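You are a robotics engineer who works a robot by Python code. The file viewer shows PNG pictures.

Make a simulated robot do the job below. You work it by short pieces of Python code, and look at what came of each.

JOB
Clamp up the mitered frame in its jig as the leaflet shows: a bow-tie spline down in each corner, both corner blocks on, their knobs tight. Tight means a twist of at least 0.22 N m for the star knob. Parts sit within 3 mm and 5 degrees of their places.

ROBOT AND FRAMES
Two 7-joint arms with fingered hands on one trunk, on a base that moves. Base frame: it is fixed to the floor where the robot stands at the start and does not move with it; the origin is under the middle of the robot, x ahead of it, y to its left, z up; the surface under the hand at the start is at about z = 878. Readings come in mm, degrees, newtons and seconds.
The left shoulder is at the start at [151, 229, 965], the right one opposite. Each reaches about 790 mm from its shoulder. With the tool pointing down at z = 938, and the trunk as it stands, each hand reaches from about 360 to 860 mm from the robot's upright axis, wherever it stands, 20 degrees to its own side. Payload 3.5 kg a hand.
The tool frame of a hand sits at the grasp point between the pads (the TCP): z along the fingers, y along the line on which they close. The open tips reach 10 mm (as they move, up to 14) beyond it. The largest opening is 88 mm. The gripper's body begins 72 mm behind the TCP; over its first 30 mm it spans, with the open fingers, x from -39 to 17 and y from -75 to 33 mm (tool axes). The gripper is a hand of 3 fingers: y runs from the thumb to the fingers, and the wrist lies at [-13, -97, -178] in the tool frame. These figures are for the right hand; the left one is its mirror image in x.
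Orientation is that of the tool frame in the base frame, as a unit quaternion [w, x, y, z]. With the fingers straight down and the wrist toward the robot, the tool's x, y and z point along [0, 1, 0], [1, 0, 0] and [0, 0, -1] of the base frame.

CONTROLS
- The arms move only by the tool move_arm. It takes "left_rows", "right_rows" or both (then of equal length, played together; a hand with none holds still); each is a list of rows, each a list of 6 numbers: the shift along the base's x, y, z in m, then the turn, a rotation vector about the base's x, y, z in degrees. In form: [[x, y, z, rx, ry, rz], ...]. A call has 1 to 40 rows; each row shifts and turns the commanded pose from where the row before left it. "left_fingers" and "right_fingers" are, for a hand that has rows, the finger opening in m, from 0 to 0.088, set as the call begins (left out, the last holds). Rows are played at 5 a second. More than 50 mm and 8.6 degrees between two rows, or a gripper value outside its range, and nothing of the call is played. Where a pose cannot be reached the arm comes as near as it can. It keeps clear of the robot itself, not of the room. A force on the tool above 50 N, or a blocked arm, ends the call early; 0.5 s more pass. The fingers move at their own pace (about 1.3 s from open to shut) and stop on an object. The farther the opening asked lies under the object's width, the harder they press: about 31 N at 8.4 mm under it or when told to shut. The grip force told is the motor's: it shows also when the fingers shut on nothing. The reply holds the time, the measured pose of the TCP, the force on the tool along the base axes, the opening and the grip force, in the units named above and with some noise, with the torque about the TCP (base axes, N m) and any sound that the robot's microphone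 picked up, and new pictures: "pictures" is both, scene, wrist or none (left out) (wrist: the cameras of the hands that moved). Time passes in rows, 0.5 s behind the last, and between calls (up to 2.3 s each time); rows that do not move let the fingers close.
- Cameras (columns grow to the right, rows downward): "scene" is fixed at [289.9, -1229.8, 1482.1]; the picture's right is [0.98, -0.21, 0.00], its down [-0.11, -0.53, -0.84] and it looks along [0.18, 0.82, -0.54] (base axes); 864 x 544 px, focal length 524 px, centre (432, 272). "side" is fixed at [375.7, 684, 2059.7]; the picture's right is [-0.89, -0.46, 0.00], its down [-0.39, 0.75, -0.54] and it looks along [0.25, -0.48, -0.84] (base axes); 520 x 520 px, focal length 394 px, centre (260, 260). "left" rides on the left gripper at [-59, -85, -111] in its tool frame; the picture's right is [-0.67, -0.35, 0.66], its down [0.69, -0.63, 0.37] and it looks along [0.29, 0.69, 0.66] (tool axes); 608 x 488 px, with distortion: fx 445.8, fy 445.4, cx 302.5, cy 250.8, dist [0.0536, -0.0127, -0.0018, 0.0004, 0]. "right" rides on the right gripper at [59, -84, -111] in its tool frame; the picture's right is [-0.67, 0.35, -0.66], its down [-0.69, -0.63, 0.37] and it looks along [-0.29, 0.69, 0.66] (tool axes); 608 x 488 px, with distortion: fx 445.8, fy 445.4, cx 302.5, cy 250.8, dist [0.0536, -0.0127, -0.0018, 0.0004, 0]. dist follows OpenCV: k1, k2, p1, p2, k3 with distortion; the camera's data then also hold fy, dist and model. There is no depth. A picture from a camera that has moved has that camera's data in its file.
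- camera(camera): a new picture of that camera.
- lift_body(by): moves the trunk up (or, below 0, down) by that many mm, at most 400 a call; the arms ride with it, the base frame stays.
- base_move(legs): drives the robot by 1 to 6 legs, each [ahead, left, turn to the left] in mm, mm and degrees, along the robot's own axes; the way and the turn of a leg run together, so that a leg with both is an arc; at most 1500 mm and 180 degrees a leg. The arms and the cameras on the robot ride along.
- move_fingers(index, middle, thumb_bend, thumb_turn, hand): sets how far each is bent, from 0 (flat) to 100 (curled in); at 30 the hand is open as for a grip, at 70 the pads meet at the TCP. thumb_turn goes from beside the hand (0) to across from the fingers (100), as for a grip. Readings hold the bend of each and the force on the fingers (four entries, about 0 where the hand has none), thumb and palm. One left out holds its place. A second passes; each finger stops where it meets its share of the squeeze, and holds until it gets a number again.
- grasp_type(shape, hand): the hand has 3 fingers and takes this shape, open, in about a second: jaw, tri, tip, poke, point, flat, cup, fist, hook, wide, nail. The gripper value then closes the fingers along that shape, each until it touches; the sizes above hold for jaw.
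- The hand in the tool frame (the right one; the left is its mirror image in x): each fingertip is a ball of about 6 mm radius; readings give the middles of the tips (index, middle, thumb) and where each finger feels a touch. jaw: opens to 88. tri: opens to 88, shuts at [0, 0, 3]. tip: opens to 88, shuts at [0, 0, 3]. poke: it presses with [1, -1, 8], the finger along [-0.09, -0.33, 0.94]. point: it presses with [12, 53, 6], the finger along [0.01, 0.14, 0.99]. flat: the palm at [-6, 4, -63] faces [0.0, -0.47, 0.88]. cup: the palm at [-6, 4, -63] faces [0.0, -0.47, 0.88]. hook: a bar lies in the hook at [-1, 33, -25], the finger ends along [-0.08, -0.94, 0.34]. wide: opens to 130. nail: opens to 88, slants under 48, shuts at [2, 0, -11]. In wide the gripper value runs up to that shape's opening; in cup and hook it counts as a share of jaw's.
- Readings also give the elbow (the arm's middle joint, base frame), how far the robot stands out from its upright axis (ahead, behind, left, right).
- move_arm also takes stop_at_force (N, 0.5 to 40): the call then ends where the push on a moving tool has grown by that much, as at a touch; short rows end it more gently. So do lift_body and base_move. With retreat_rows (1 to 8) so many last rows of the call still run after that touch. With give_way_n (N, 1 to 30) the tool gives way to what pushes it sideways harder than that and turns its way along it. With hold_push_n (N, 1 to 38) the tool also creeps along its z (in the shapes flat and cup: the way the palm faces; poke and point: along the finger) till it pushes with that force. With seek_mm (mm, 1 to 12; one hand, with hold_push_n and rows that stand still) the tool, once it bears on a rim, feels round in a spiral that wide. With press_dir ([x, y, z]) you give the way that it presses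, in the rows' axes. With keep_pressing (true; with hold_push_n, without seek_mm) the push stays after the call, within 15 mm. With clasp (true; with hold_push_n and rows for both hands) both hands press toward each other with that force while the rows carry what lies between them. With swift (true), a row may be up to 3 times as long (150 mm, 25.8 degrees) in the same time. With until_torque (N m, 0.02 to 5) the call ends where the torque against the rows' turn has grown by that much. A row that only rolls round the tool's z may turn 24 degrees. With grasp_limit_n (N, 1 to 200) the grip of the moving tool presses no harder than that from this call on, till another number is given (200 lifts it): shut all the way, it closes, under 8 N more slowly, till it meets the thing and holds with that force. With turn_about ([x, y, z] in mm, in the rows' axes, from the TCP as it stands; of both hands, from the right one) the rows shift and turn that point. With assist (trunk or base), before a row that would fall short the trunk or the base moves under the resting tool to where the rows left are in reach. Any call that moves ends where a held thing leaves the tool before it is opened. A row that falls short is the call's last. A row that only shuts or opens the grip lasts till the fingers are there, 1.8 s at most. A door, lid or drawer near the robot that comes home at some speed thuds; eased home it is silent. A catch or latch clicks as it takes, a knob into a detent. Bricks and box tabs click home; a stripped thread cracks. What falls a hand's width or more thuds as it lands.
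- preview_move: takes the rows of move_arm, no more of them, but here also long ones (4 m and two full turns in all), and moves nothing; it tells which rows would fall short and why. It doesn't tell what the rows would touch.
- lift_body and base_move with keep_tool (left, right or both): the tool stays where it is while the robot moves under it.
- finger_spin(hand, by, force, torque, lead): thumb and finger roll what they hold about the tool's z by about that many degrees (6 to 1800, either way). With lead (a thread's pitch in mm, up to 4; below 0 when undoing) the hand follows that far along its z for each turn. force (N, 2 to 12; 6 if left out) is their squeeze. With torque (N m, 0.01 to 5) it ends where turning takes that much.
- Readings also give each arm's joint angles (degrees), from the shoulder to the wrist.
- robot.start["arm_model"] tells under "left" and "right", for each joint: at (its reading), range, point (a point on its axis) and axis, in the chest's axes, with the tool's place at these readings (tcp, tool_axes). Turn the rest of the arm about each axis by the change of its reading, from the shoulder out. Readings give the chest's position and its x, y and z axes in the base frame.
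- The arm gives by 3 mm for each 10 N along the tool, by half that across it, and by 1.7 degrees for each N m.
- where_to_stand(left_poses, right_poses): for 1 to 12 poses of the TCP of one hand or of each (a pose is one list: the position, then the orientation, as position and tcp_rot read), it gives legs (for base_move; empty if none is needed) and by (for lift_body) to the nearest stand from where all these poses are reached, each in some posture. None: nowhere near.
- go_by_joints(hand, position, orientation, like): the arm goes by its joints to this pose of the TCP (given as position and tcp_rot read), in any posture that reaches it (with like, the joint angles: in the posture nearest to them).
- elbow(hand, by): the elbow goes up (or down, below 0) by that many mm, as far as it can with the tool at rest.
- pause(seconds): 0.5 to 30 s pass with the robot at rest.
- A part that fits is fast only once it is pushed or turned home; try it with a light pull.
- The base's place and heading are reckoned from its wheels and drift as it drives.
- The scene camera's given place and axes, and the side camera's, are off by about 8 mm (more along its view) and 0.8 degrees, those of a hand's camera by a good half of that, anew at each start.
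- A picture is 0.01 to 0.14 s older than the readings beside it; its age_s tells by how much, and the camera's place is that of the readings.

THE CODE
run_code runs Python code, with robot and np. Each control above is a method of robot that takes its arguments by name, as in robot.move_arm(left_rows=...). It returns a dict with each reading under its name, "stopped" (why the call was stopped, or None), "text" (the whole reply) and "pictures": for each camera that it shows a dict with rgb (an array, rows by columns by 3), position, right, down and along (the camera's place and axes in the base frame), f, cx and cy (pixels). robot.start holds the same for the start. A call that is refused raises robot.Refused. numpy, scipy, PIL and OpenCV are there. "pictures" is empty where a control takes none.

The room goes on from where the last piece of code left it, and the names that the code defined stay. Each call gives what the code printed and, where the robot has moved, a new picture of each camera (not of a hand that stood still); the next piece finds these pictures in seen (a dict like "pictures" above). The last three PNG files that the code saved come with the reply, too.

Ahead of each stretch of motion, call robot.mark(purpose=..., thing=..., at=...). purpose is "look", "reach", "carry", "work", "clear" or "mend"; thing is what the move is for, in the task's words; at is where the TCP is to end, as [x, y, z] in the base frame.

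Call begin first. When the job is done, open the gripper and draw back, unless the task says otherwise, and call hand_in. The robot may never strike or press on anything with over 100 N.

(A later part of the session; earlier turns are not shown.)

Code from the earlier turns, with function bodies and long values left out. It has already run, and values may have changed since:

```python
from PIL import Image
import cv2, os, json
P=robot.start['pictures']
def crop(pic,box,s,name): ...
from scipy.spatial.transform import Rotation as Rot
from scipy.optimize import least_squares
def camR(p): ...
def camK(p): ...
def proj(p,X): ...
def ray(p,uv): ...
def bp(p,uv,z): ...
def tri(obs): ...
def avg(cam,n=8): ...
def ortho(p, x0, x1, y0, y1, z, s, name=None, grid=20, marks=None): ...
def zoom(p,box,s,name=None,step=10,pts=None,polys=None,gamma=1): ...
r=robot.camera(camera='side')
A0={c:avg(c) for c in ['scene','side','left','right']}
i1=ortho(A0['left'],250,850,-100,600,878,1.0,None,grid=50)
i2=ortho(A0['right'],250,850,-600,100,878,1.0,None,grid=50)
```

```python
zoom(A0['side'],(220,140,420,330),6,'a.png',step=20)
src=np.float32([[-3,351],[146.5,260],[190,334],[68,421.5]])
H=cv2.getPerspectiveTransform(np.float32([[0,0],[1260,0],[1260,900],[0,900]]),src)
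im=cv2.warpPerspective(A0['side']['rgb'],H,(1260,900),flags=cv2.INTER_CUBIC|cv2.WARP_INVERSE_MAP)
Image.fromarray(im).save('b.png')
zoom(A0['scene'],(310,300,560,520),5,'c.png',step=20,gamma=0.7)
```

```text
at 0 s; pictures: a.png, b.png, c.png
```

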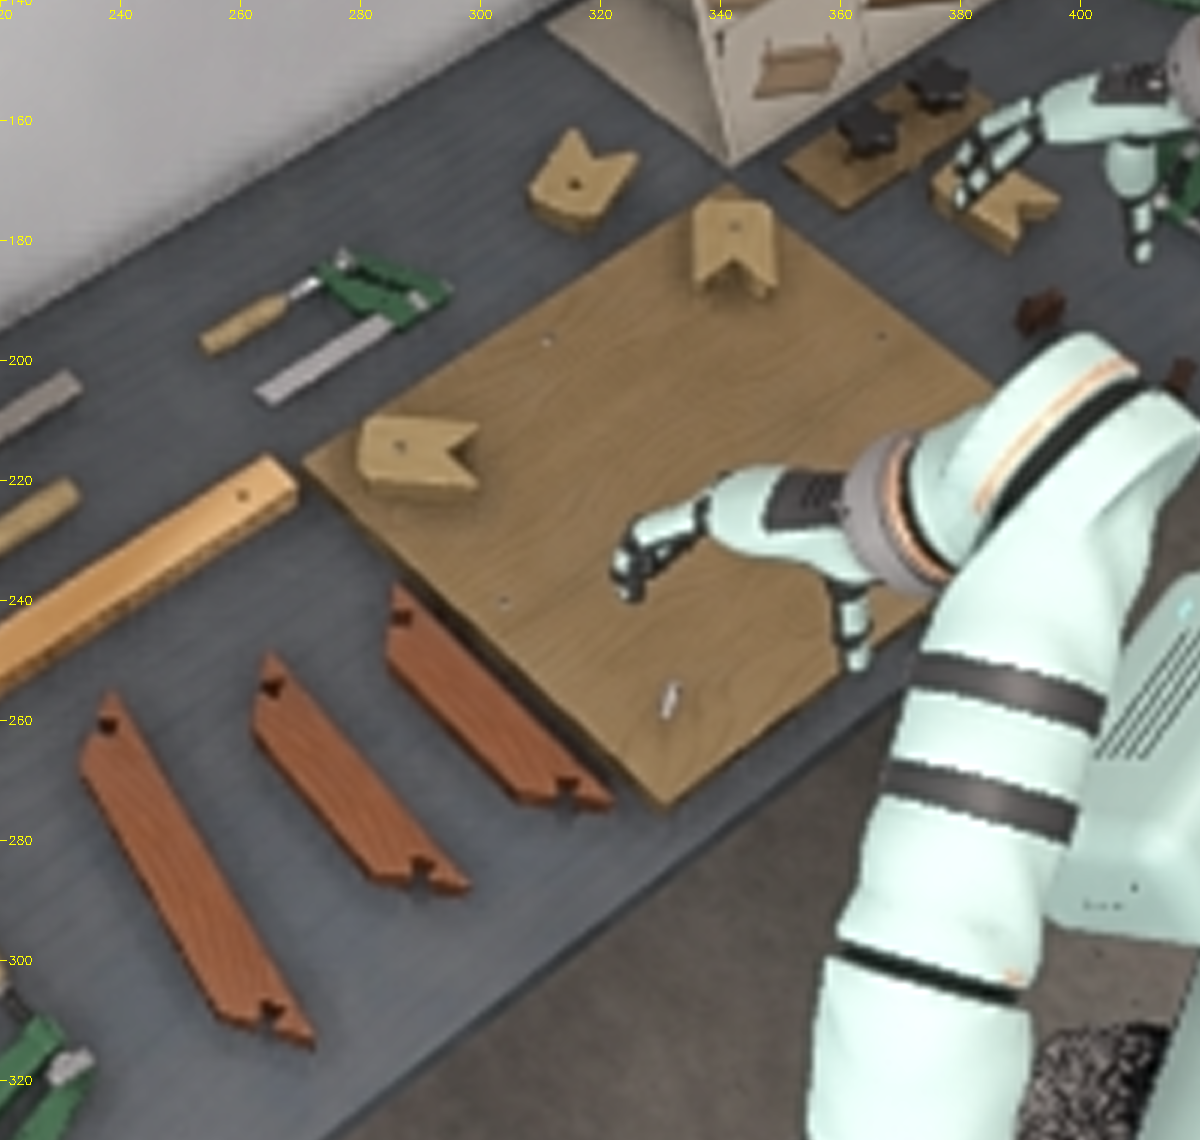

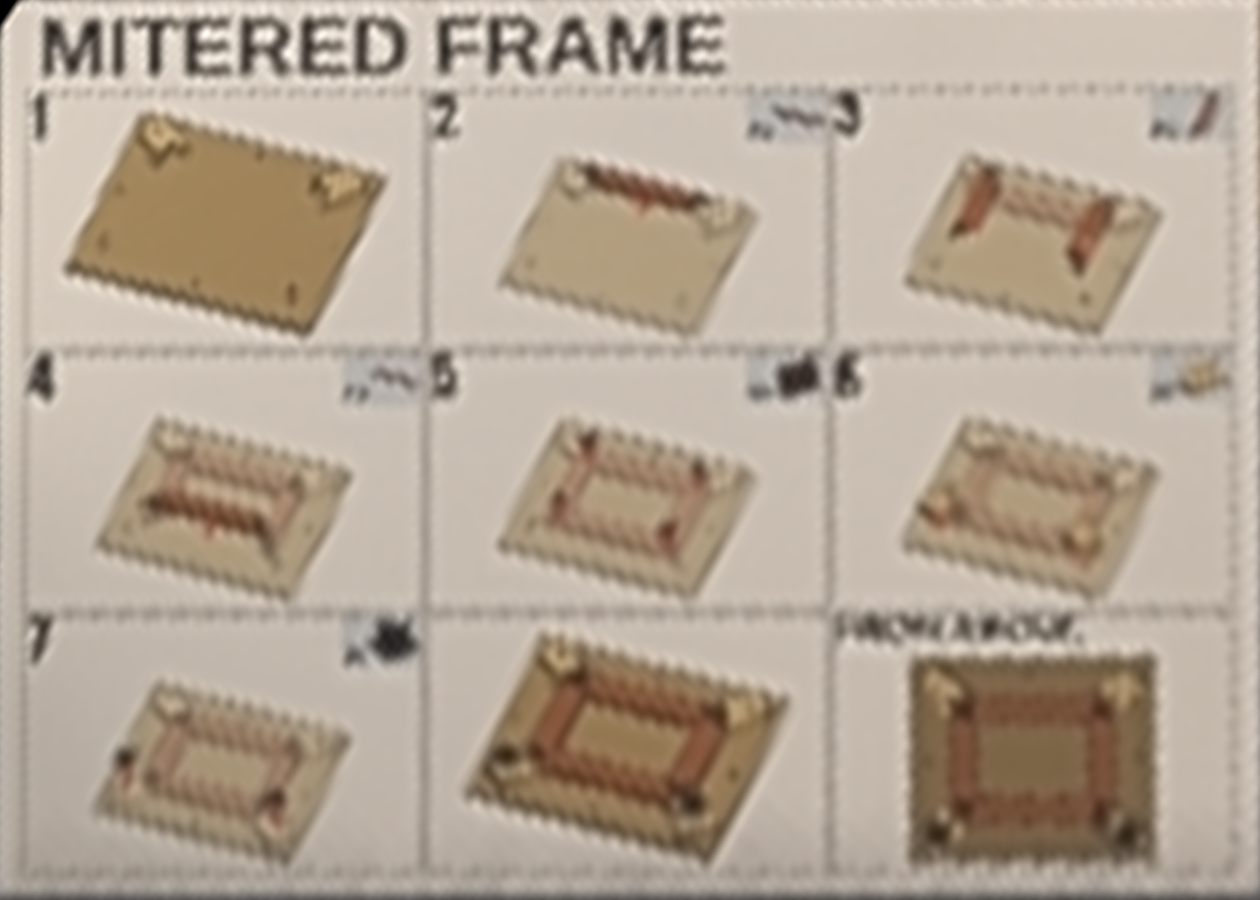

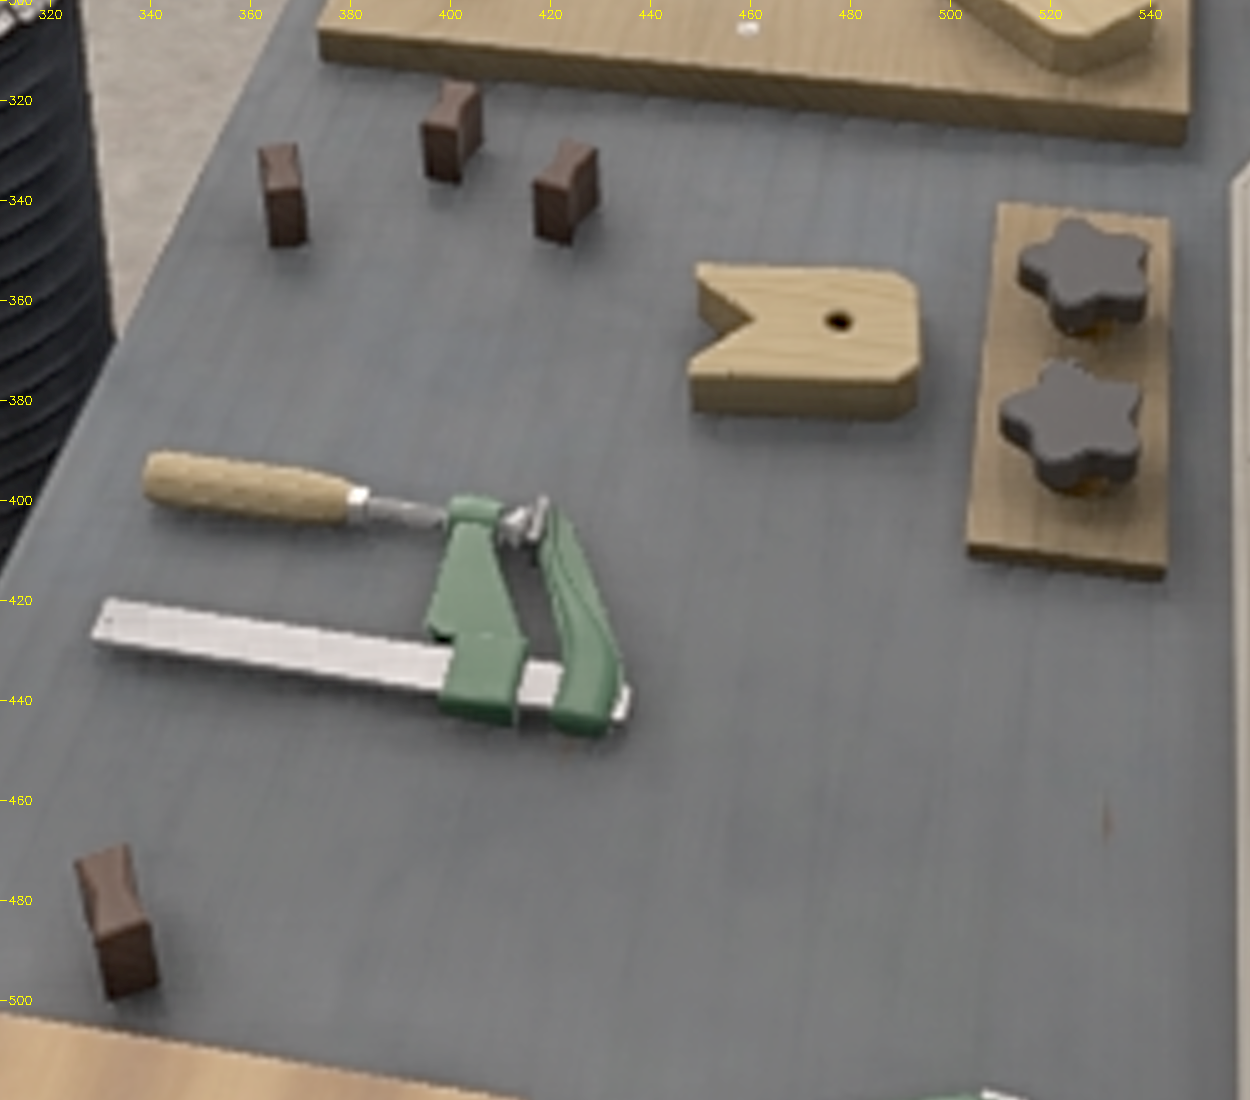

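```python
def q2R(q): return Rot.from_quat([q[1],q[2],q[3],q[0]]).as_matrix()
def R2q(R):
    x,y,z,w=Rot.from_matrix(R).as_quat(); return [float(w),float(x),float(y),float(z)]
def corr(p,c):
    # c: shift (camera axes, mm) and turn (camera axes, deg)
    R=camR(p); q=dict(p)
    q['position']=p['position']+R.T@c[:3]
    R2=Rot.from_rotvec(np.radians(c[3:6])).as_matrix().T@R
    q['right'],q['down'],q['along']=R2
    return q
OBS0={
'left':{'BL':(569.0,53.3),'SL':(598,158.7),'cBL':(518,67),'bat':(477.3,89.7),'S1ft':(534.3,141.3),'S1fi':(507,186.7),'S1ni':(542.7,285.7),
 'S2ft':(451,175.3),'S2fi':(425,215.3),'S2ni':(440.3,306),'S2nt':(486,335),'L1ft':(382.3,186.7),'L1fi':(356.3,219.3),'L1ni':(351,348.7),'L1nt':(378.7,381.3)},
'right':{'SL':(13.5,21.5),'BL':(161.9,35.4),'SB':(240,177.7),'BR':(311.5,305.8),'SR':(223.5,396.2),'cBR':(341.9,330.4),'stR':(78.5,479.2)},
'scene':{'SL':(479.4,223.8),'BL':(529.6,223.6),'SB':(535.8,264.6),'BR':(524.4,296.8),'SR':(459.4,305.6),'SF':(408,254.4),'stR':(400.4,282),'stL':(429.4,213.6),
 'cFL':(415.2,215.6),'cBL':(548.6,223.8),'cBR':(547.8,322.6),'cFR':(373.4,305.8),'bat':(548,214.2),'b2':(582.2,297.4),'S2ft':(510,202.4),'S2nt':(437.6,195.4),'L1ft':(526,189.4),'S1ft':(503.2,217.6),'S1nt':(426,212)},
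'side':{'SL':(304.2,240.3),'BL':(286.7,214.3),'SB':(311.2,196.8),'BR':(342.5,177.7),'SR':(366.8,196),'cBL':(270.3,216.7),'cFL':(330.8,274.3),'cBR':(341.2,170.5),'bat':(260.3,222.5),'b2':(315.8,170.7),'stL':(332.5,254.3),
 'L1ft':(238.7,254.8),'L1fi':(233.2,266.7),'L1ni':(256.3,309.3),'L1nt':(272.8,314),'S2ft':(265.2,248.2),'S2fi':(262,261),'S2ni':(281.5,286),'S2nt':(298.8,287.3),'S1ni':(306.3,273),'S1nt':(322.8,273.3),'S1fi':(284.5,250)}}
names=sorted({k for o in OBS0.values() for k in o})
cams=list(OBS0)
grp={'board':['SL','SB','SR','SF','cBL','cBR','cFL','cFR'],'rail':[n for n in names if n[:2] in('S1','S2','L1')],'blk':['BL','BR'],'st':['stL','stR']}
X0=[]
for n in names:
    c=[c for c in cams if n in OBS0[c]][0]; X0.append(bp(A0[c],OBS0[c][n],880))
def res(x,ret=False):
    C=x[:24].reshape(4,6); X=dict(zip(names,x[24:].reshape(-1,3))); r=[]
    for i,c in enumerate(cams):
        p=corr(A0[c],C[i])
        for n,uv in OBS0[c].items():
            e=proj(p,X[n])-uv; r+=list(e/0.4)
            if ret and np.abs(e).max()>0.7: print(c,n,e)
        s=(4,0.4) if c in('left','right') else (8,0.8)
        r+=list(C[i,:3]/s[0])+list(C[i,3:]/s[1])
    for g,l in grp.items():
        z=np.array([X[n][2]-(0.5 if n[0]=='S' and g=='board' else 0) for n in l]); r+=list((z-z.mean())/0.2)
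    r.append((X['SL'][2]-878)/2)
    return np.array(r)
sol=least_squares(res,np.r_[np.zeros(24),np.ravel(X0)])
res(sol.x,True)
CC=dict(zip(cams,sol.x[:24].reshape(4,6))); XP=dict(zip(names,sol.x[24:].reshape(-1,3)))
for c in cams: print(c,CC[c])
for n in names: print(n,XP[n])
d=XP['cFL']-XP['cFR']+XP['cBL']-XP['cBR']; print('ang',np.degrees(np.arctan2(d[1],d[0]))-90,np.linalg.norm(d)/2,np.linalg.norm(XP['cBL']-XP['cFL']))
for k in['S1','S2','L1']: print(k,np.linalg.norm(XP[k+'ft']-XP[k+'nt']),np.linalg.norm(XP[k+'fi']-XP[k+'ni']))
```

```text
side S2nt [-0.21  0.77]
side S1ni [-0.04 -0.8 ]
left [-1.77  4.25 -7.25 -0.01  0.15  0.44]
right [-0.15 -0.61  5.6  -0.1   0.07 -0.08]
scene [ 3.72  6.06  3.27 -0.26 -1.04  0.76]
side [-5.95 -5.11  2.88  0.04 -0.03 -0.37]
BL [ 732.2  -200.57  898.84]
BR [ 616.85 -477.75  898.79]
L1fi [802.5   85.9  877.92]
L1ft [810.9   30.55 877.89]
L1ni [654.17 188.55 877.87]
L1nt [598.82 177.97 877.87]
S1fi [675.58 -66.49 877.89]
S1ft [ 695.35 -118.62  877.91]
S1ni [566.77 -16.96 877.88]
S1nt [514.55 -39.82 877.91]
S2fi [724.48  15.68 877.9 ]
S2ft [741.13 -38.22 877.92]
S2ni [619.43  70.4  877.87]
S2nt [563.95  52.72 877.91]
SB [ 693.22 -346.35  878.22]
SF [ 434.42 -237.86  878.19]
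SL [ 629.92 -135.42  878.21]
SR [ 498.37 -450.73  878.24]
b2 [ 734.09 -482.11  880.39]
bat [ 808.55 -132.28  880.8 ]
cBL [ 790.44 -176.38  877.67]
cBR [ 641.35 -536.65  877.66]
cFL [485.85 -50.05 877.66]
cFR [ 337.45 -411.29  877.69]
stL [ 510.54 -108.87  907.09]
stR [ 395.3  -385.43  907.05]
ang -22.40689034815361 390.210774531655 329.74897068751613
S1 197.23225203255146 119.54743129713799
S2 199.15860052877366 118.44564465107142
L1 258.2886199551146 180.39001071439918
at 0 s; pictures: none, as the robot has not moved
```

```python
TH=-22.5; JC=np.mean([XP[k][:2] for k in['BL','BR','stL','stR']],0)
def Rz(a): return Rot.from_euler('z',a,degrees=True).as_matrix()
def T2B(p):
    p=np.asarray(p,float); return p@Rz(TH).T+np.r_[JC,0]
def B2T(p):
    p=np.asarray(p,float); return (p-np.r_[JC,0])@Rz(TH)
def toT(p):
    q=dict(p); q['position']=B2T(p['position'])
    for k in['right','down','along']: q[k]=np.asarray(p[k])@Rz(TH)
    return q
C0={c:toT(corr(A0[c],CC[c])) for c in cams}
for n in names: print(n,B2T(XP[n]))
print('robot',B2T([0,0,0]))
ortho(C0['side'],-220,250,150,1000,878,1.7,'a.png',grid=50)
ortho(C0['scene'],-220,300,-700,-100,880,2.2,'b.png',grid=50)
ortho(C0['left'],-130,160,180,480,878,4,'c.png',grid=20)
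```

```text
BL [120.22 150.01 898.84]
BR [ 119.72 -150.21  898.79]
L1fi [ 75.55 441.58 877.92]
L1ft [104.49 393.65 877.89]
L1ni [-100.78  479.65  877.87]
L1nt [-147.86  448.7   877.87]
S1fi [ 16.6  252.22 877.89]
S1ft [ 54.82 211.62 877.91]
S1ni [-102.88  256.34  877.88]
S1nt [-142.38  215.24  877.91]
S2fi [ 30.33 346.85 877.9 ]
S2ft [ 66.34 303.42 877.92]
S2ni [-87.66 357.2  877.87]
S2nt [-132.15  319.64  877.91]
SB [140.     0.42 878.22]
SF [-140.62    1.6   878.19]
SL [  0.79 171.06 878.21]
SR [  -0.08 -170.59  878.24]
b2 [ 229.71 -109.38  880.39]
bat [164.62 242.32 880.8 ]
cBL [164.77 194.65 877.67]
cBR [ 164.9  -195.25  877.66]
cFL [-164.98  194.8   877.66]
cFR [-163.84 -195.73  877.69]
stL [-119.66  149.9   907.09]
stR [-120.29 -149.7   907.05]
robot [-633.     55.11    0.  ]
at 0 s; pictures: a.png, b.png, c.png
```

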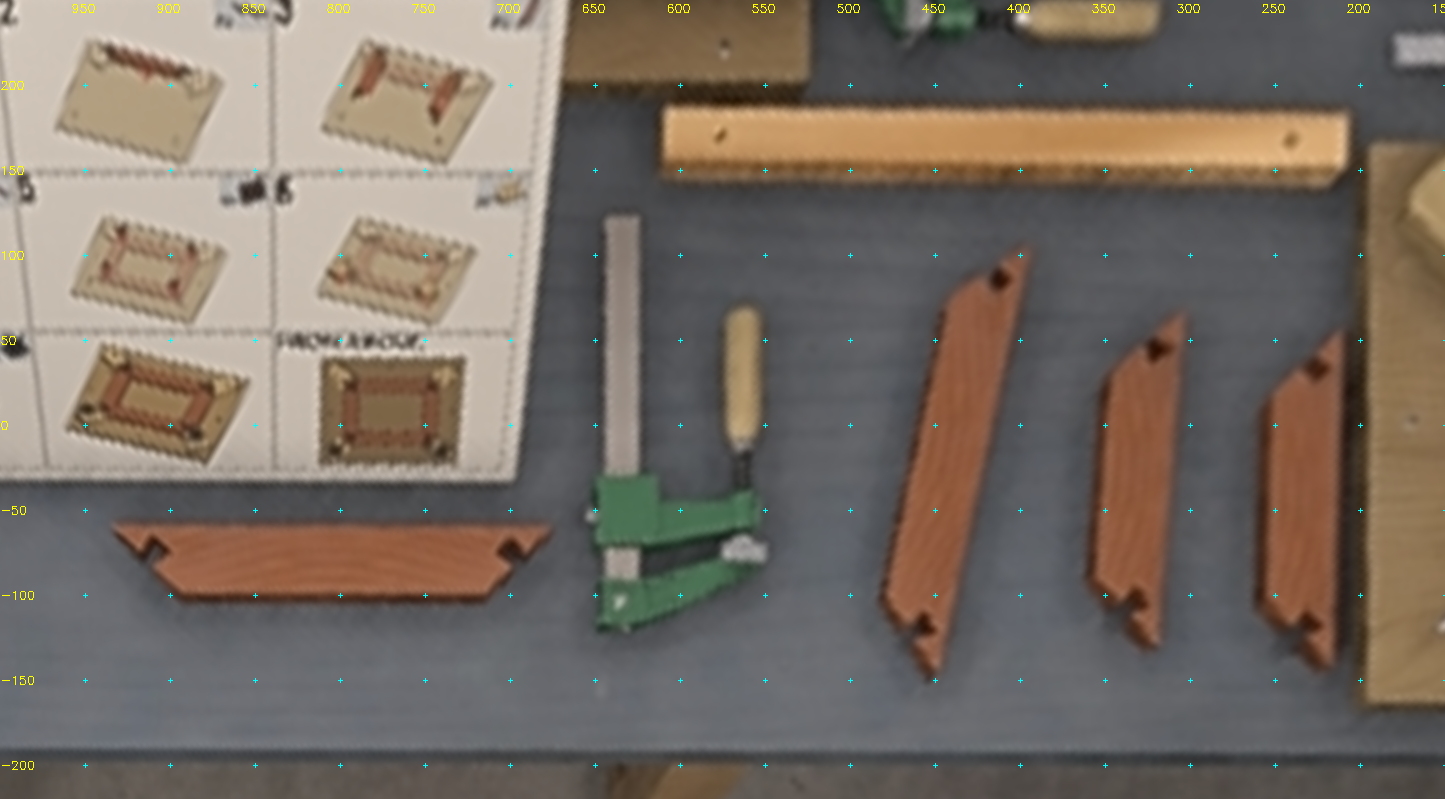

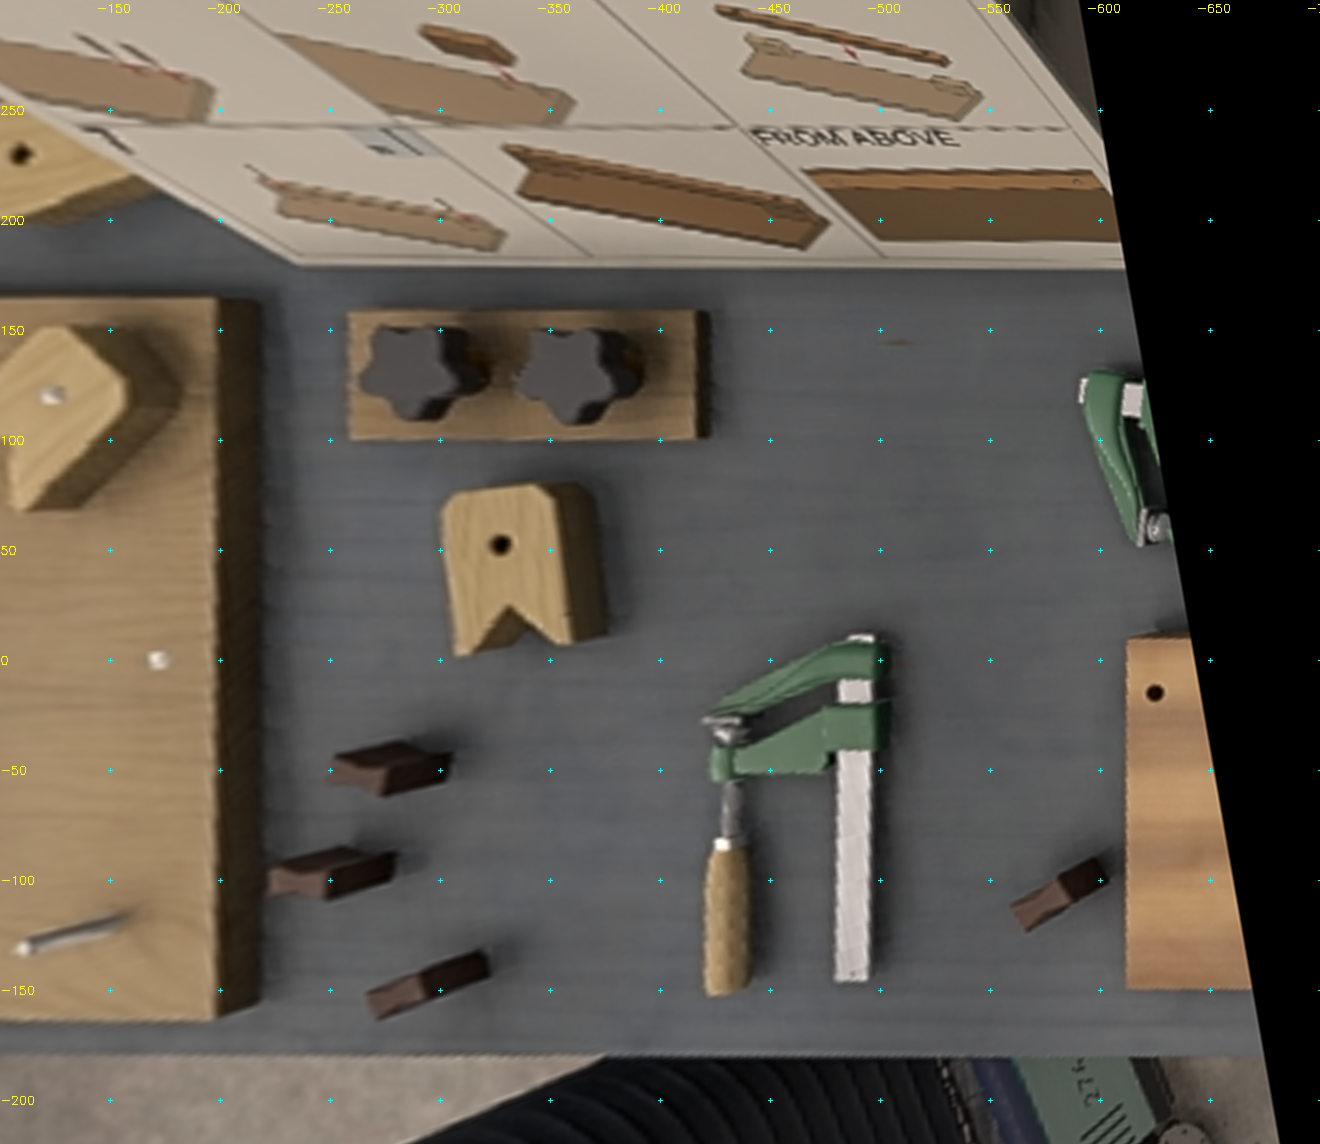

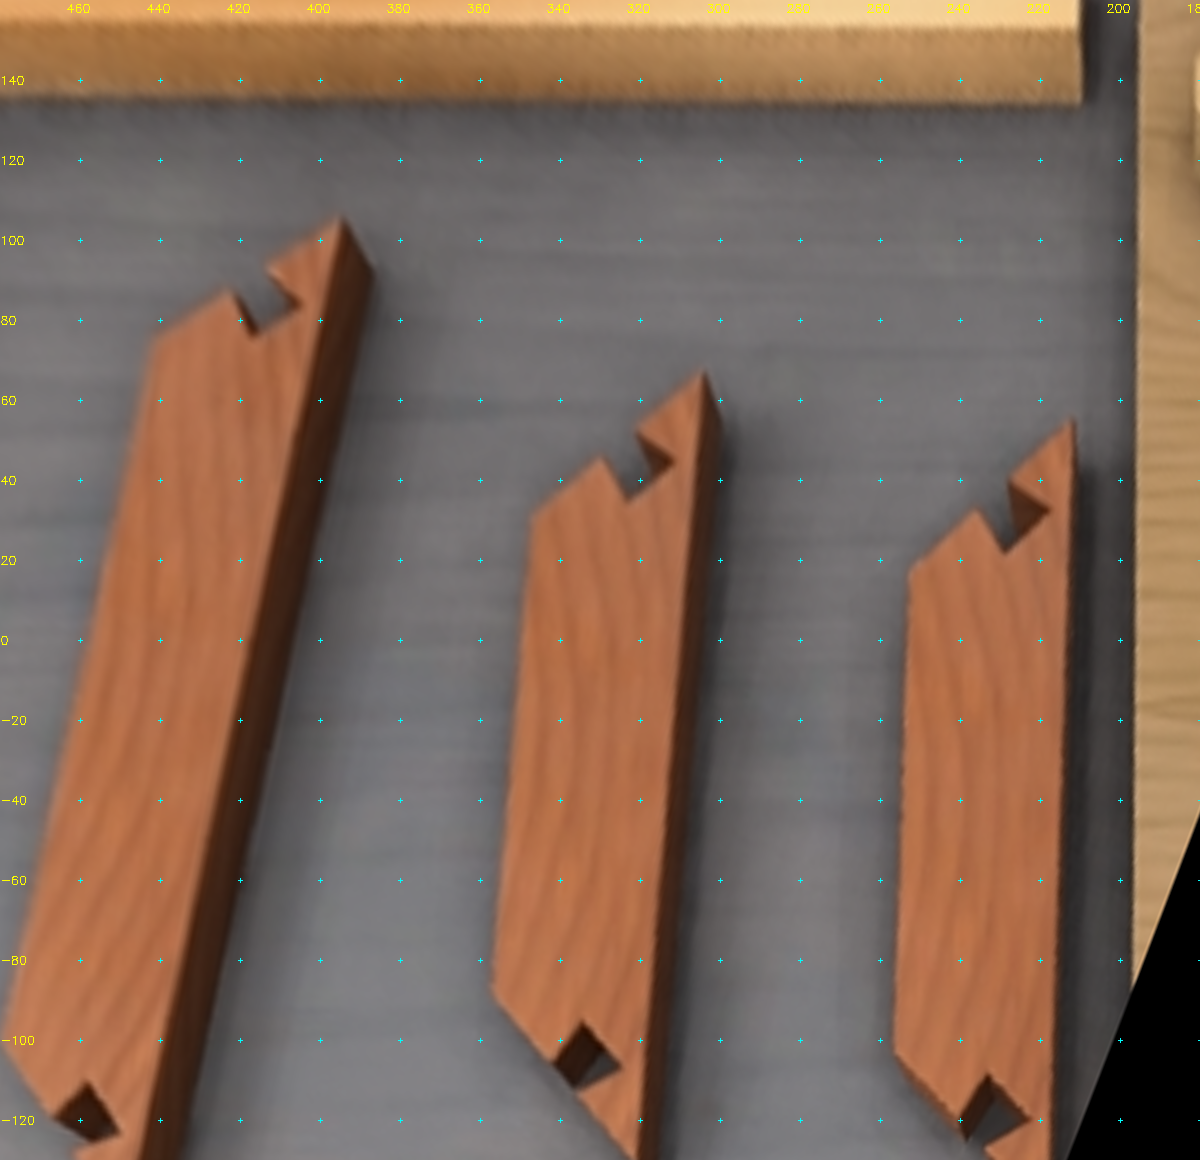

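```python
AM=robot.start['arm_model']
def fk(hand,q,full=False):
    m=AM[hand]; R=np.eye(3); t=np.zeros(3); pts=[];axs=[]
    for i in range(7):
        a=np.array(m['axis'][i]); a/=np.linalg.norm(a); p=np.array(m['point'][i])
        pts.append(R@p+t); axs.append(R@a)
        Ri=Rot.from_rotvec(a*np.radians(q[i]-m['at'][i])).as_matrix()
        t=R@(p-Ri@p)+t; R=R@Ri
    P=R@np.array(m['tcp'])+t; Rt=R@np.array(m['tool_axes']).T
    return (P,Rt,np.array(pts),np.array(axs)) if full else (P,Rt)
ST=robot.start
def chest(st): return np.array(st['chest position']),np.array(st['chest axes']).T
def ik(hand,P,R,q0,st=None,it=60,ch=None):
    cp,cR=ch if ch is not None else chest(st or ST)
    Pc=cR.T@(P-cp); Rc=cR.T@R; q=np.array(q0,float); rg=np.array(AM[hand]['range'])
    for k in range(it):
        p,r,pts,axs=fk(hand,q,True)
        e=np.r_[(Pc-p)/200,Rot.from_matrix(Rc@r.T).as_rotvec()]
        if np.linalg.norm(e)<1e-3: break
        J=np.r_[np.cross(axs,p-pts).T/200,axs.T]
        for _ in range(3):
            dq=J.T@np.linalg.solve(J@J.T+0.003*np.eye(6),e)
            blk=((q<=rg[:,0]+2.01)&(dq<0))|((q>=rg[:,1]-2.01)&(dq>0))
            if not blk.any(): break
            J=J.copy(); J[:,blk]=0
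        dq=np.degrees(dq); dq*=min(1,20/np.abs(dq).max())
        q=np.clip(q+dq,rg[:,0]+2,rg[:,1]-2)
    return q,np.linalg.norm(e[:3])*200,np.degrees(np.linalg.norm(e[3:])),cp+cR@pts[3]
RD=np.array([[0,1,0],[1,0,0],[0,0,-1.]]).T
def RT(yaw): return Rz(TH+yaw)@RD   # yaw: direction of tool y in the jig's axes
def pose(p,yaw): return list(map(float,T2B(p)))+R2q(RT(yaw))
def wts(hand,l):
    r=robot.where_to_stand(**{hand+'_poses':[pose(p,y) for p,y in l]}); return r['text']
for nm,h,p,ys in [('L2','left',(-80,805,868),[0]),('back','left',(80,0,886),[0]),('L1','left',(-12,441,868),[78,-102]),('S2','left',(-31,332,868),[85,-95]),('S1','left',(-43,234,868),[89,-91]),
   ('leftrail','left',(0,110,886),[90,-90]),('rightrail','left',(0,-110,886),[90,-90]),('front','left',(-80,0,886),[0]),
   ('S2','right',(-31,332,868),[85,-95]),('S1','right',(-43,234,868),[89,-91]),('L1','right',(-12,441,868),[78]),('rightrail','right',(0,-110,886),[90,-90]),('leftrail','right',(0,110,886),[90,-90]),
   ('sp4','right',(-105,-590,880),[30,0]),('b2','right',(229,-120,870),[0,45]),('knob','right',(130,-300,890),[0])]:
    for y in ys: print(nm,h,y,wts(h,[(p,y)]))
```

```text
L2 left 0 legs: [[150.0, 150.0, 0.0]]
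by: 0.0
back left 0 legs: [[150.0, -150.0, 0.0]]
by: 0.0
L1 left 78 legs: [[75.0, 0.0, 0.0]]
by: 0.0
L1 left -102 legs: [[225.0, 0.0, 0.0]]
by: 0.0
S2 left 85 legs: [[75.0, -75.0, 0.0]]
by: 0.0
S2 left -95 legs: [[150.0, 0.0, 0.0]]
by: 0.0
S1 left 89 legs: [[75.0, -75.0, 0.0]]
by: 0.0
S1 left -91 legs: [[75.0, -75.0, 0.0]]
by: 0.0
leftrail left 90 legs: [[150.0, -150.0, 0.0]]
by: 0.0
leftrail left -90 legs: [[150.0, -75.0, 0.0]]
by: 0.0
rightrail left 90 legs: [[150.0, -225.0, 0.0], [0.0, 0.0, -15.0]]
by: 0.0
rightrail left -90 legs: [[75.0, -150.0, 0.0], [0.0, 0.0, -15.0]]
by: 0.0
front left 0 legs: [[0.0, -75.0, 0.0]]
by: 0.0
S2 right 85 legs: [[75.0, 0.0, 0.0]]
by: 0.0
S2 right -95 legs: [[150.0, 150.0, 0.0]]
by: 0.0
S1 right 89 legs: []
by: 0.0
S1 right -91 legs: [[150.0, 0.0, 0.0]]
by: 0.0
L1 right 78 legs: [[150.0, 75.0, 0.0]]
by: 0.0
rightrail right 90 legs: []
by: 0.0
rightrail right -90 legs: []
by: 0.0
leftrail right 90 legs: []
by: 0.0
leftrail right -90 legs: [[75.0, 0.0, 0.0]]
by: 0.0
sp4 right 30 legs: [[0.0, -150.0, 0.0]]
by: 0.0
sp4 right 0 legs: [[0.0, -75.0, 0.0]]
by: 0.0
b2 right 0 legs: [[75.0, -75.0, 0.0]]
by: 0.0
b2 right 45 legs: [[150.0, -75.0, 0.0]]
by: 0.0
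knob right 0 legs: [[75.0, 0.0, 0.0]]
by: 0.0
at 0 s; pictures: scene, side
```

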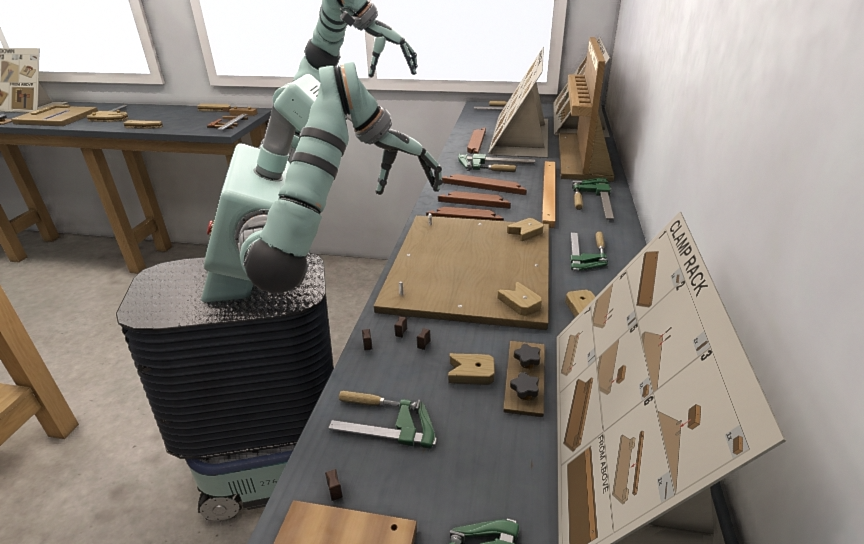

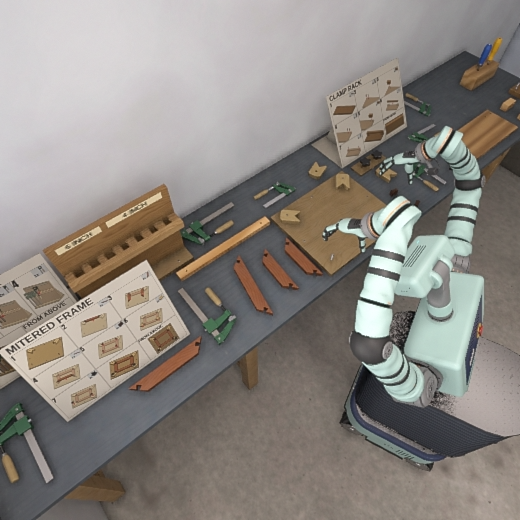

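```python
for h in['left','right']:
    p,R=fk(h,ST[h+'_joint angles']); cp,cR=chest(ST); print(cp+cR@p,ST[h+'_position'])
zoom(A0['side'],(200,280,520,520),3.5,'a.png',step=20,gamma=0.7)
zoom(A0['scene'],(90,230,400,544),3.5,'b.png',step=20,gamma=0.6)
print('leg foot',bp(C0['side'],(250,388),0),bp(C0['side'],(243,385),0),bp(C0['side'],(257,385),0))
print('leg2 foot',bp(C0['side'],(122,490),0))
print('edge',bp(C0['side'],(275,329),860),bp(C0['scene'],(320,398),860))
CH0p,CH0R=chest(ST)
def chest_at(u,v,hd,dz=0):
    # chest pose for a stand given in the jig's axes
    Rb=Rz(TH+hd); return T2B([u,v,0])+Rb@(CH0p-[2.4,-2.1,0]+[0,0,dz]),Rb@CH0R
rng=np.random.default_rng(0)
def ik_any(hand,p,yaw,ch,n=6,R=None):
    best=None
    seeds=[ST[hand+'_joint angles']]+[ST['right_joint angles'] if hand=='left' else ST['left_joint angles']]
    rg=np.array(AM[hand]['range'])
    seeds+=[rng.uniform(rg[:,0],rg[:,1]) for i in range(n)]
    for s in seeds:
        q,e,a,el=ik(hand,T2B(p),RT(yaw) if R is None else R,s,ch=ch,it=40)
        if best is None or e+3*a<best[1]+3*best[2]: best=(q,e,a,B2T(el))
        if e+3*a<1: break
    return best
import time;t=time.time()
tasks=[('L2','left',(-80,805,868),0),('back','left',(80,0,886),0),('L1','left',(-12,441,868),78),('L1','left',(-12,441,868),-102),('S2','left',(-31,332,868),85),('S2','left',(-31,332,868),-95),
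   ('leftrail','left',(0,110,886),90),('leftrail','left',(0,110,886),-90),('rightrail','left',(0,-110,886),-90),('front','left',(-80,0,886),0),
   ('S1','right',(-43,234,868),89),('S2','right',(-31,332,868),85),('rightrail','right',(0,-110,886),90),('leftrail','right',(0,110,886),-90),
   ('sp4','right',(-105,-590,880),30),('sp4','right',(-105,-590,880),-60),('b2','right',(229,-120,870),15),('knob','right',(130,-370,890),0)]
for stand in [(-490,100,0),(-490,160,0)]:
    ch=chest_at(*stand); print(stand)
    for nm,h,p,y in tasks:
        q,e,a,el=ik_any(h,p,y,ch); print(' ',nm,h,y,np.round(q),round(e,1),round(a,1),np.round(el))
print(time.time()-t)
```

```text
[ 458.71   47.76 1207.57] [464.8, 47.6, 1205.4]
[ 418.85 -365.96 1097.67] [424.6, -366.8, 1095.9]
leg foot [-100.11  526.81    0.  ] [-65.28 545.12   0.  ] [-111.25  489.44    0.  ]
leg2 foot [ -84.68 1256.05    0.  ]
edge [-188.42  473.35  860.  ] [-187.7  -424.23  860.  ]
(-490, 100, 0)
  L2 left 0 [ 166.  135. -114.   67.  125.  -99.   -5.] 0.0 0.0 [-370.  631.  944.]
  back left 0 [ 131.   28.  -76.   87.  107. -111.  124.] 0.0 0.0 [ -49.  298. 1046.]
  L1 left 78 [  -3.  135.   37.  121.  136. -117.  170.] 0.1 0.0 [-242.  543. 1123.]
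  L1 left -102 [ 168.  101. -145.   99.  -62.   96.   63.] 0.1 0.0 [-258.  601. 1069.]
  S2 left 85 [ 154.   70. -114.  127. -121.  131.  -68.] 0.0 0.0 [-151.  491. 1135.]
  S2 left -95 [  64.   79.   -9.  116.  156. -109.   -4.] 0.0 0.0 [-193.  602.  910.]
  leftrail left 90 [ 165.   21. -123.   86.  -83.  118.  -64.] 0.0 0.0 [-145.  243. 1175.]
  leftrail left -90 [  94.   42.  -31.  108.  129. -110.   28.] 0.0 0.0 [-52. 429. 894.]
  rightrail left -90 [ 110.    7.  -39.   73.  107. -102.   24.] 0.0 0.0 [-52. 229. 923.]
  front left 0 [ 150.   28.  -83.  113.  123. -108.  152.] 0.0 0.0 [ -96.  280. 1132.]
  S1 right 89 [ 102.   21.  -42.  101.  111. -104.   38.] 0.1 0.0 [ -37. -108.  895.]
  S2 right 85 [110.   6. -44.  80. 101. -98.  34.] 0.0 0.0 [-55. -20. 916.]
  rightrail right 90 [-51. 126.  89. 103. 162. -80. -31.] 0.0 0.0 [-219. -376. 1045.]
  leftrail right -90 [ 149.   25. -100.   83. -117.  145.  -70.] 0.0 0.0 [ -90.  -64. 1119.]
  sp4 right 30 [  27.   82.   64.   51.  146. -162.    8.] 0.0 0.0 [-299. -435.  906.]
  sp4 right -60 [  34.   64.   64.   95.   90. -160.   82.] 0.1 0.0 [-275. -407.  815.]
  b2 right 15 [ 98.  61. -44.  80.  97. -93.  51.] 0.1 0.0 [ -86. -304.  945.]
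  knob right 0 [ -4. 127.  19.  81. 137. -53.  18.] 0.0 0.0 [-253. -373. 1088.]
(-490, 160, 0)
  L2 left 0 [ 158.  141. -109.   87.  123.  -97.    7.] 0.0 0.0 [-404.  685.  930.]
  back left 0 [ 134.   16.  -76.   73.  105. -110.  121.] 0.0 0.0 [ -63.  295. 1042.]
  L1 left 78 [ 129.   82.  -86.  128.  162. -159. -144.] 0.0 0.0 [-157.  613. 1060.]
  L1 left -102 [147.   2. 118. 107.  -2. 162. -67.] 0.0 0.0 [ -89.  270. 1081.]
  S2 left 85 [ 135.   60.  -88.  122. -142.  159.  -79.] 0.0 0.0 [ -93.  518. 1083.]
  S2 left -95 [  73.   69.  -16.  119.  149. -109.    8.] 0.0 0.0 [-147.  627.  892.]
  leftrail left 90 [ 155.   15. -108.   72. -104.  139.  -71.] 0.1 0.0 [-115.  274. 1127.]
  leftrail left -90 [  98.   32.  -35.  102.  122. -109.   30.] 0.0 0.0 [-39. 435. 897.]
  rightrail left -90 [117.  -3. -38.  55. 102. -97.  16.] 0.0 0.0 [-78. 233. 946.]
  front left 0 [ 151.   17.  -83.   99.  123. -108.  149.] 0.0 0.0 [-107.  285. 1123.]
  S1 right 89 [  98.   31.  -39.  110.  117. -105.   38.] 0.2 0.0 [ -39. -104.  889.]
  S2 right 85 [ 105.   16.  -44.   93.  106. -101.   39.] 0.1 0.0 [-40. -15. 904.]
  rightrail right 90 [  66.   84.  -12.  106.  159. -111.   -8.] 0.0 0.0 [-203. -345.  934.]
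  leftrail right -90 [ 141.   37.  -90.   95. -139.  162.  -79.] 0.0 0.0 [ -69.  -73. 1096.]
  sp4 right 30 [  76.   94.   67.   10.   69. -144.  -37.] 9.6 2.7 [-261. -360.  997.]
  sp4 right -60 [  39.   68.   66.   79.   67. -138.   55.] 0.1 0.0 [-263. -353.  840.]
  b2 right 15 [ 95.  67. -42.  78. 101. -90.  42.] 0.0 0.0 [-106. -269.  948.]
  knob right 0 [-10. 128.  19.  68. 150. -55.   2.] 0.1 0.0 [-245. -313. 1082.]
2.405913829803467
at 0 s; pictures: a.png, b.png
```

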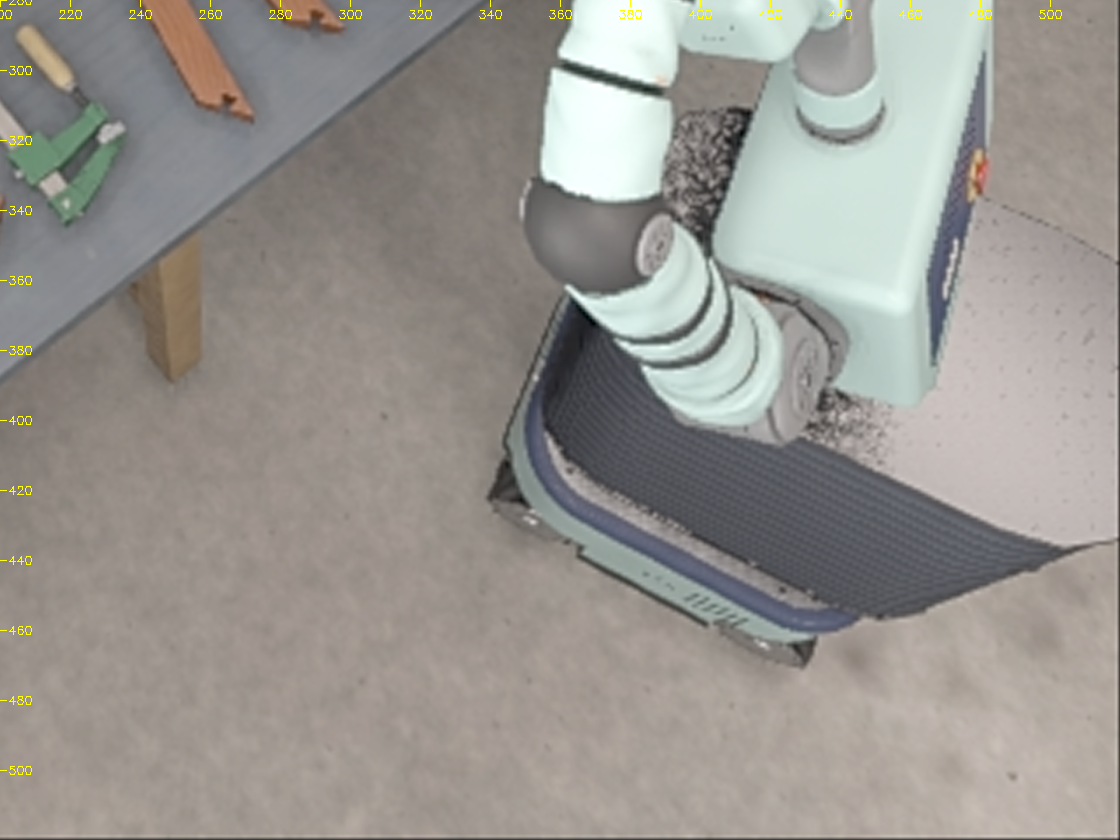

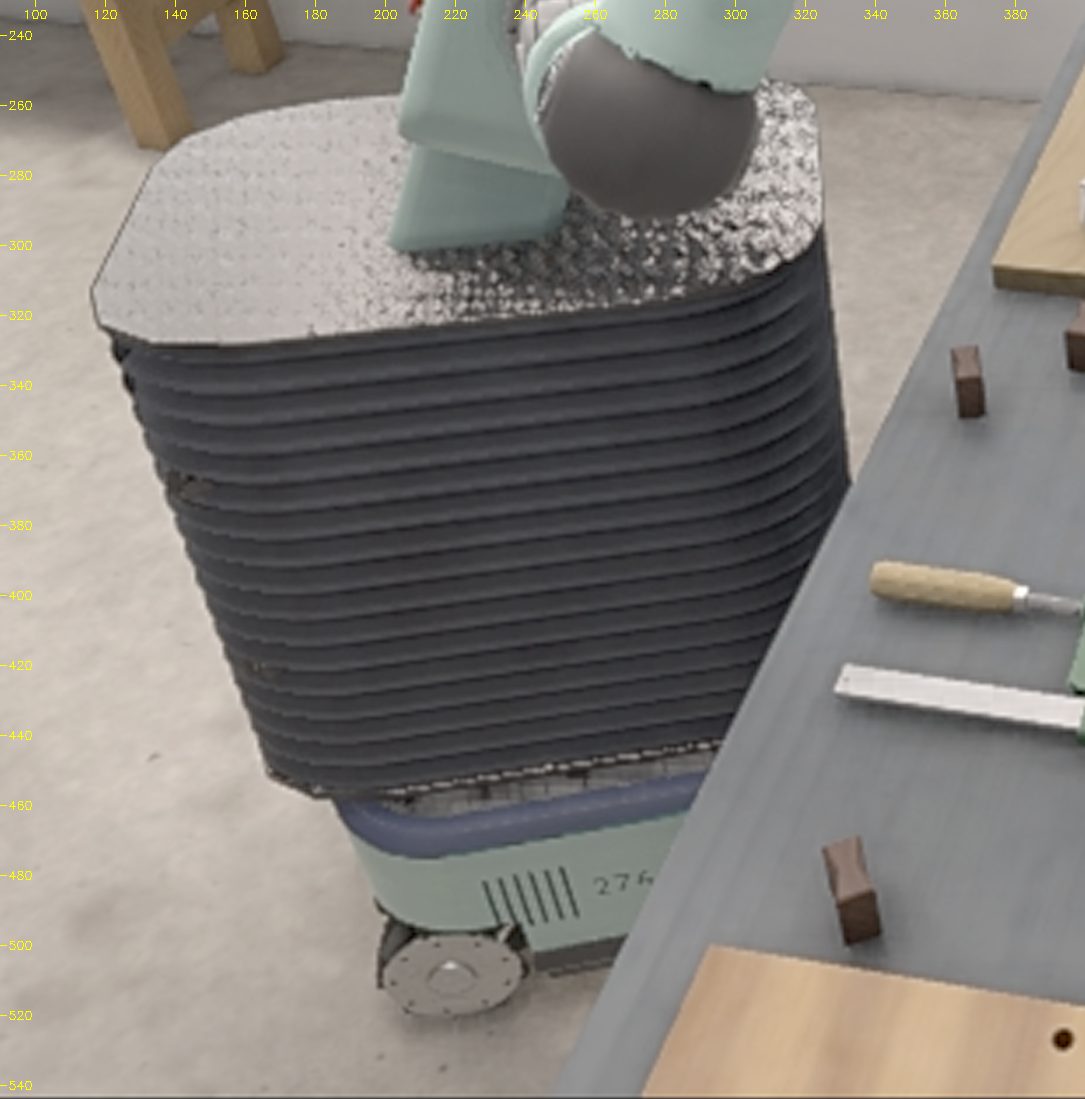

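```python
Cb={c:corr(A0[c],CC[c]) for c in cams}
pl=[(116,313),(133,278),(150,267),(180,259),(203,257),(312,252),(322,258),(325,290),(320,303),(290,314),(240,320),(160,329),(125,326)]
for z in[720,760,800]:
    print(z); print(np.round(bp(Cb['scene'],pl,z))[:,:2].T)
    print(np.round(bp(Cb['side'],[(503,437),(520,434),(483,337),(520,355),(430,408),(470,424)],z))[:,:2].T)
print(bp(Cb['side'],[(339,422),(431,470),(360,305)],0), bp(Cb['side'],[(344,408),(360,305)],130))
```

```text
720
[[-264. -265. -233. -159.  -97.  207.  234.  236.  222.  151.   35. -144. -228.]
 [ -78.   80.  129.  155.  151.  104.   64.  -98. -153. -181. -178. -170. -138.]]
[[-203. -249.  -81. -209.   23. -103.]
 [ 149.  115. -161. -154.  170.  159.]]
760
[[-235. -235. -205. -135.  -76.  211.  237.  239.  226.  158.   49. -121. -201.]
 [-139.   11.   57.   81.   78.   34.   -5. -158. -210. -237. -233. -226. -196.]]
[[-185. -230.  -67. -192.   34.  -88.]
 [ 165.  132. -136. -129.  186.  174.]]
800
[[-205. -206. -177. -111.  -56.  216.  240.  242.  230.  166.   62.  -98. -173.]
 [-200.  -59.  -15.    8.    4.  -37.  -73. -218. -267. -292. -289. -282. -254.]]
[[-168. -211.  -54. -174.   44.  -74.]
 [ 181.  149. -111. -104.  201.  190.]]
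[[ 207.52  170.85    0.  ]
 [-247.27  166.24    0.  ]
 [ 337.17 -480.23    0.  ]] [[ 220.9   134.45  130.  ]
 [ 340.11 -406.92  130.  ]]
at 0 s; pictures: none, as the robot has not moved
```

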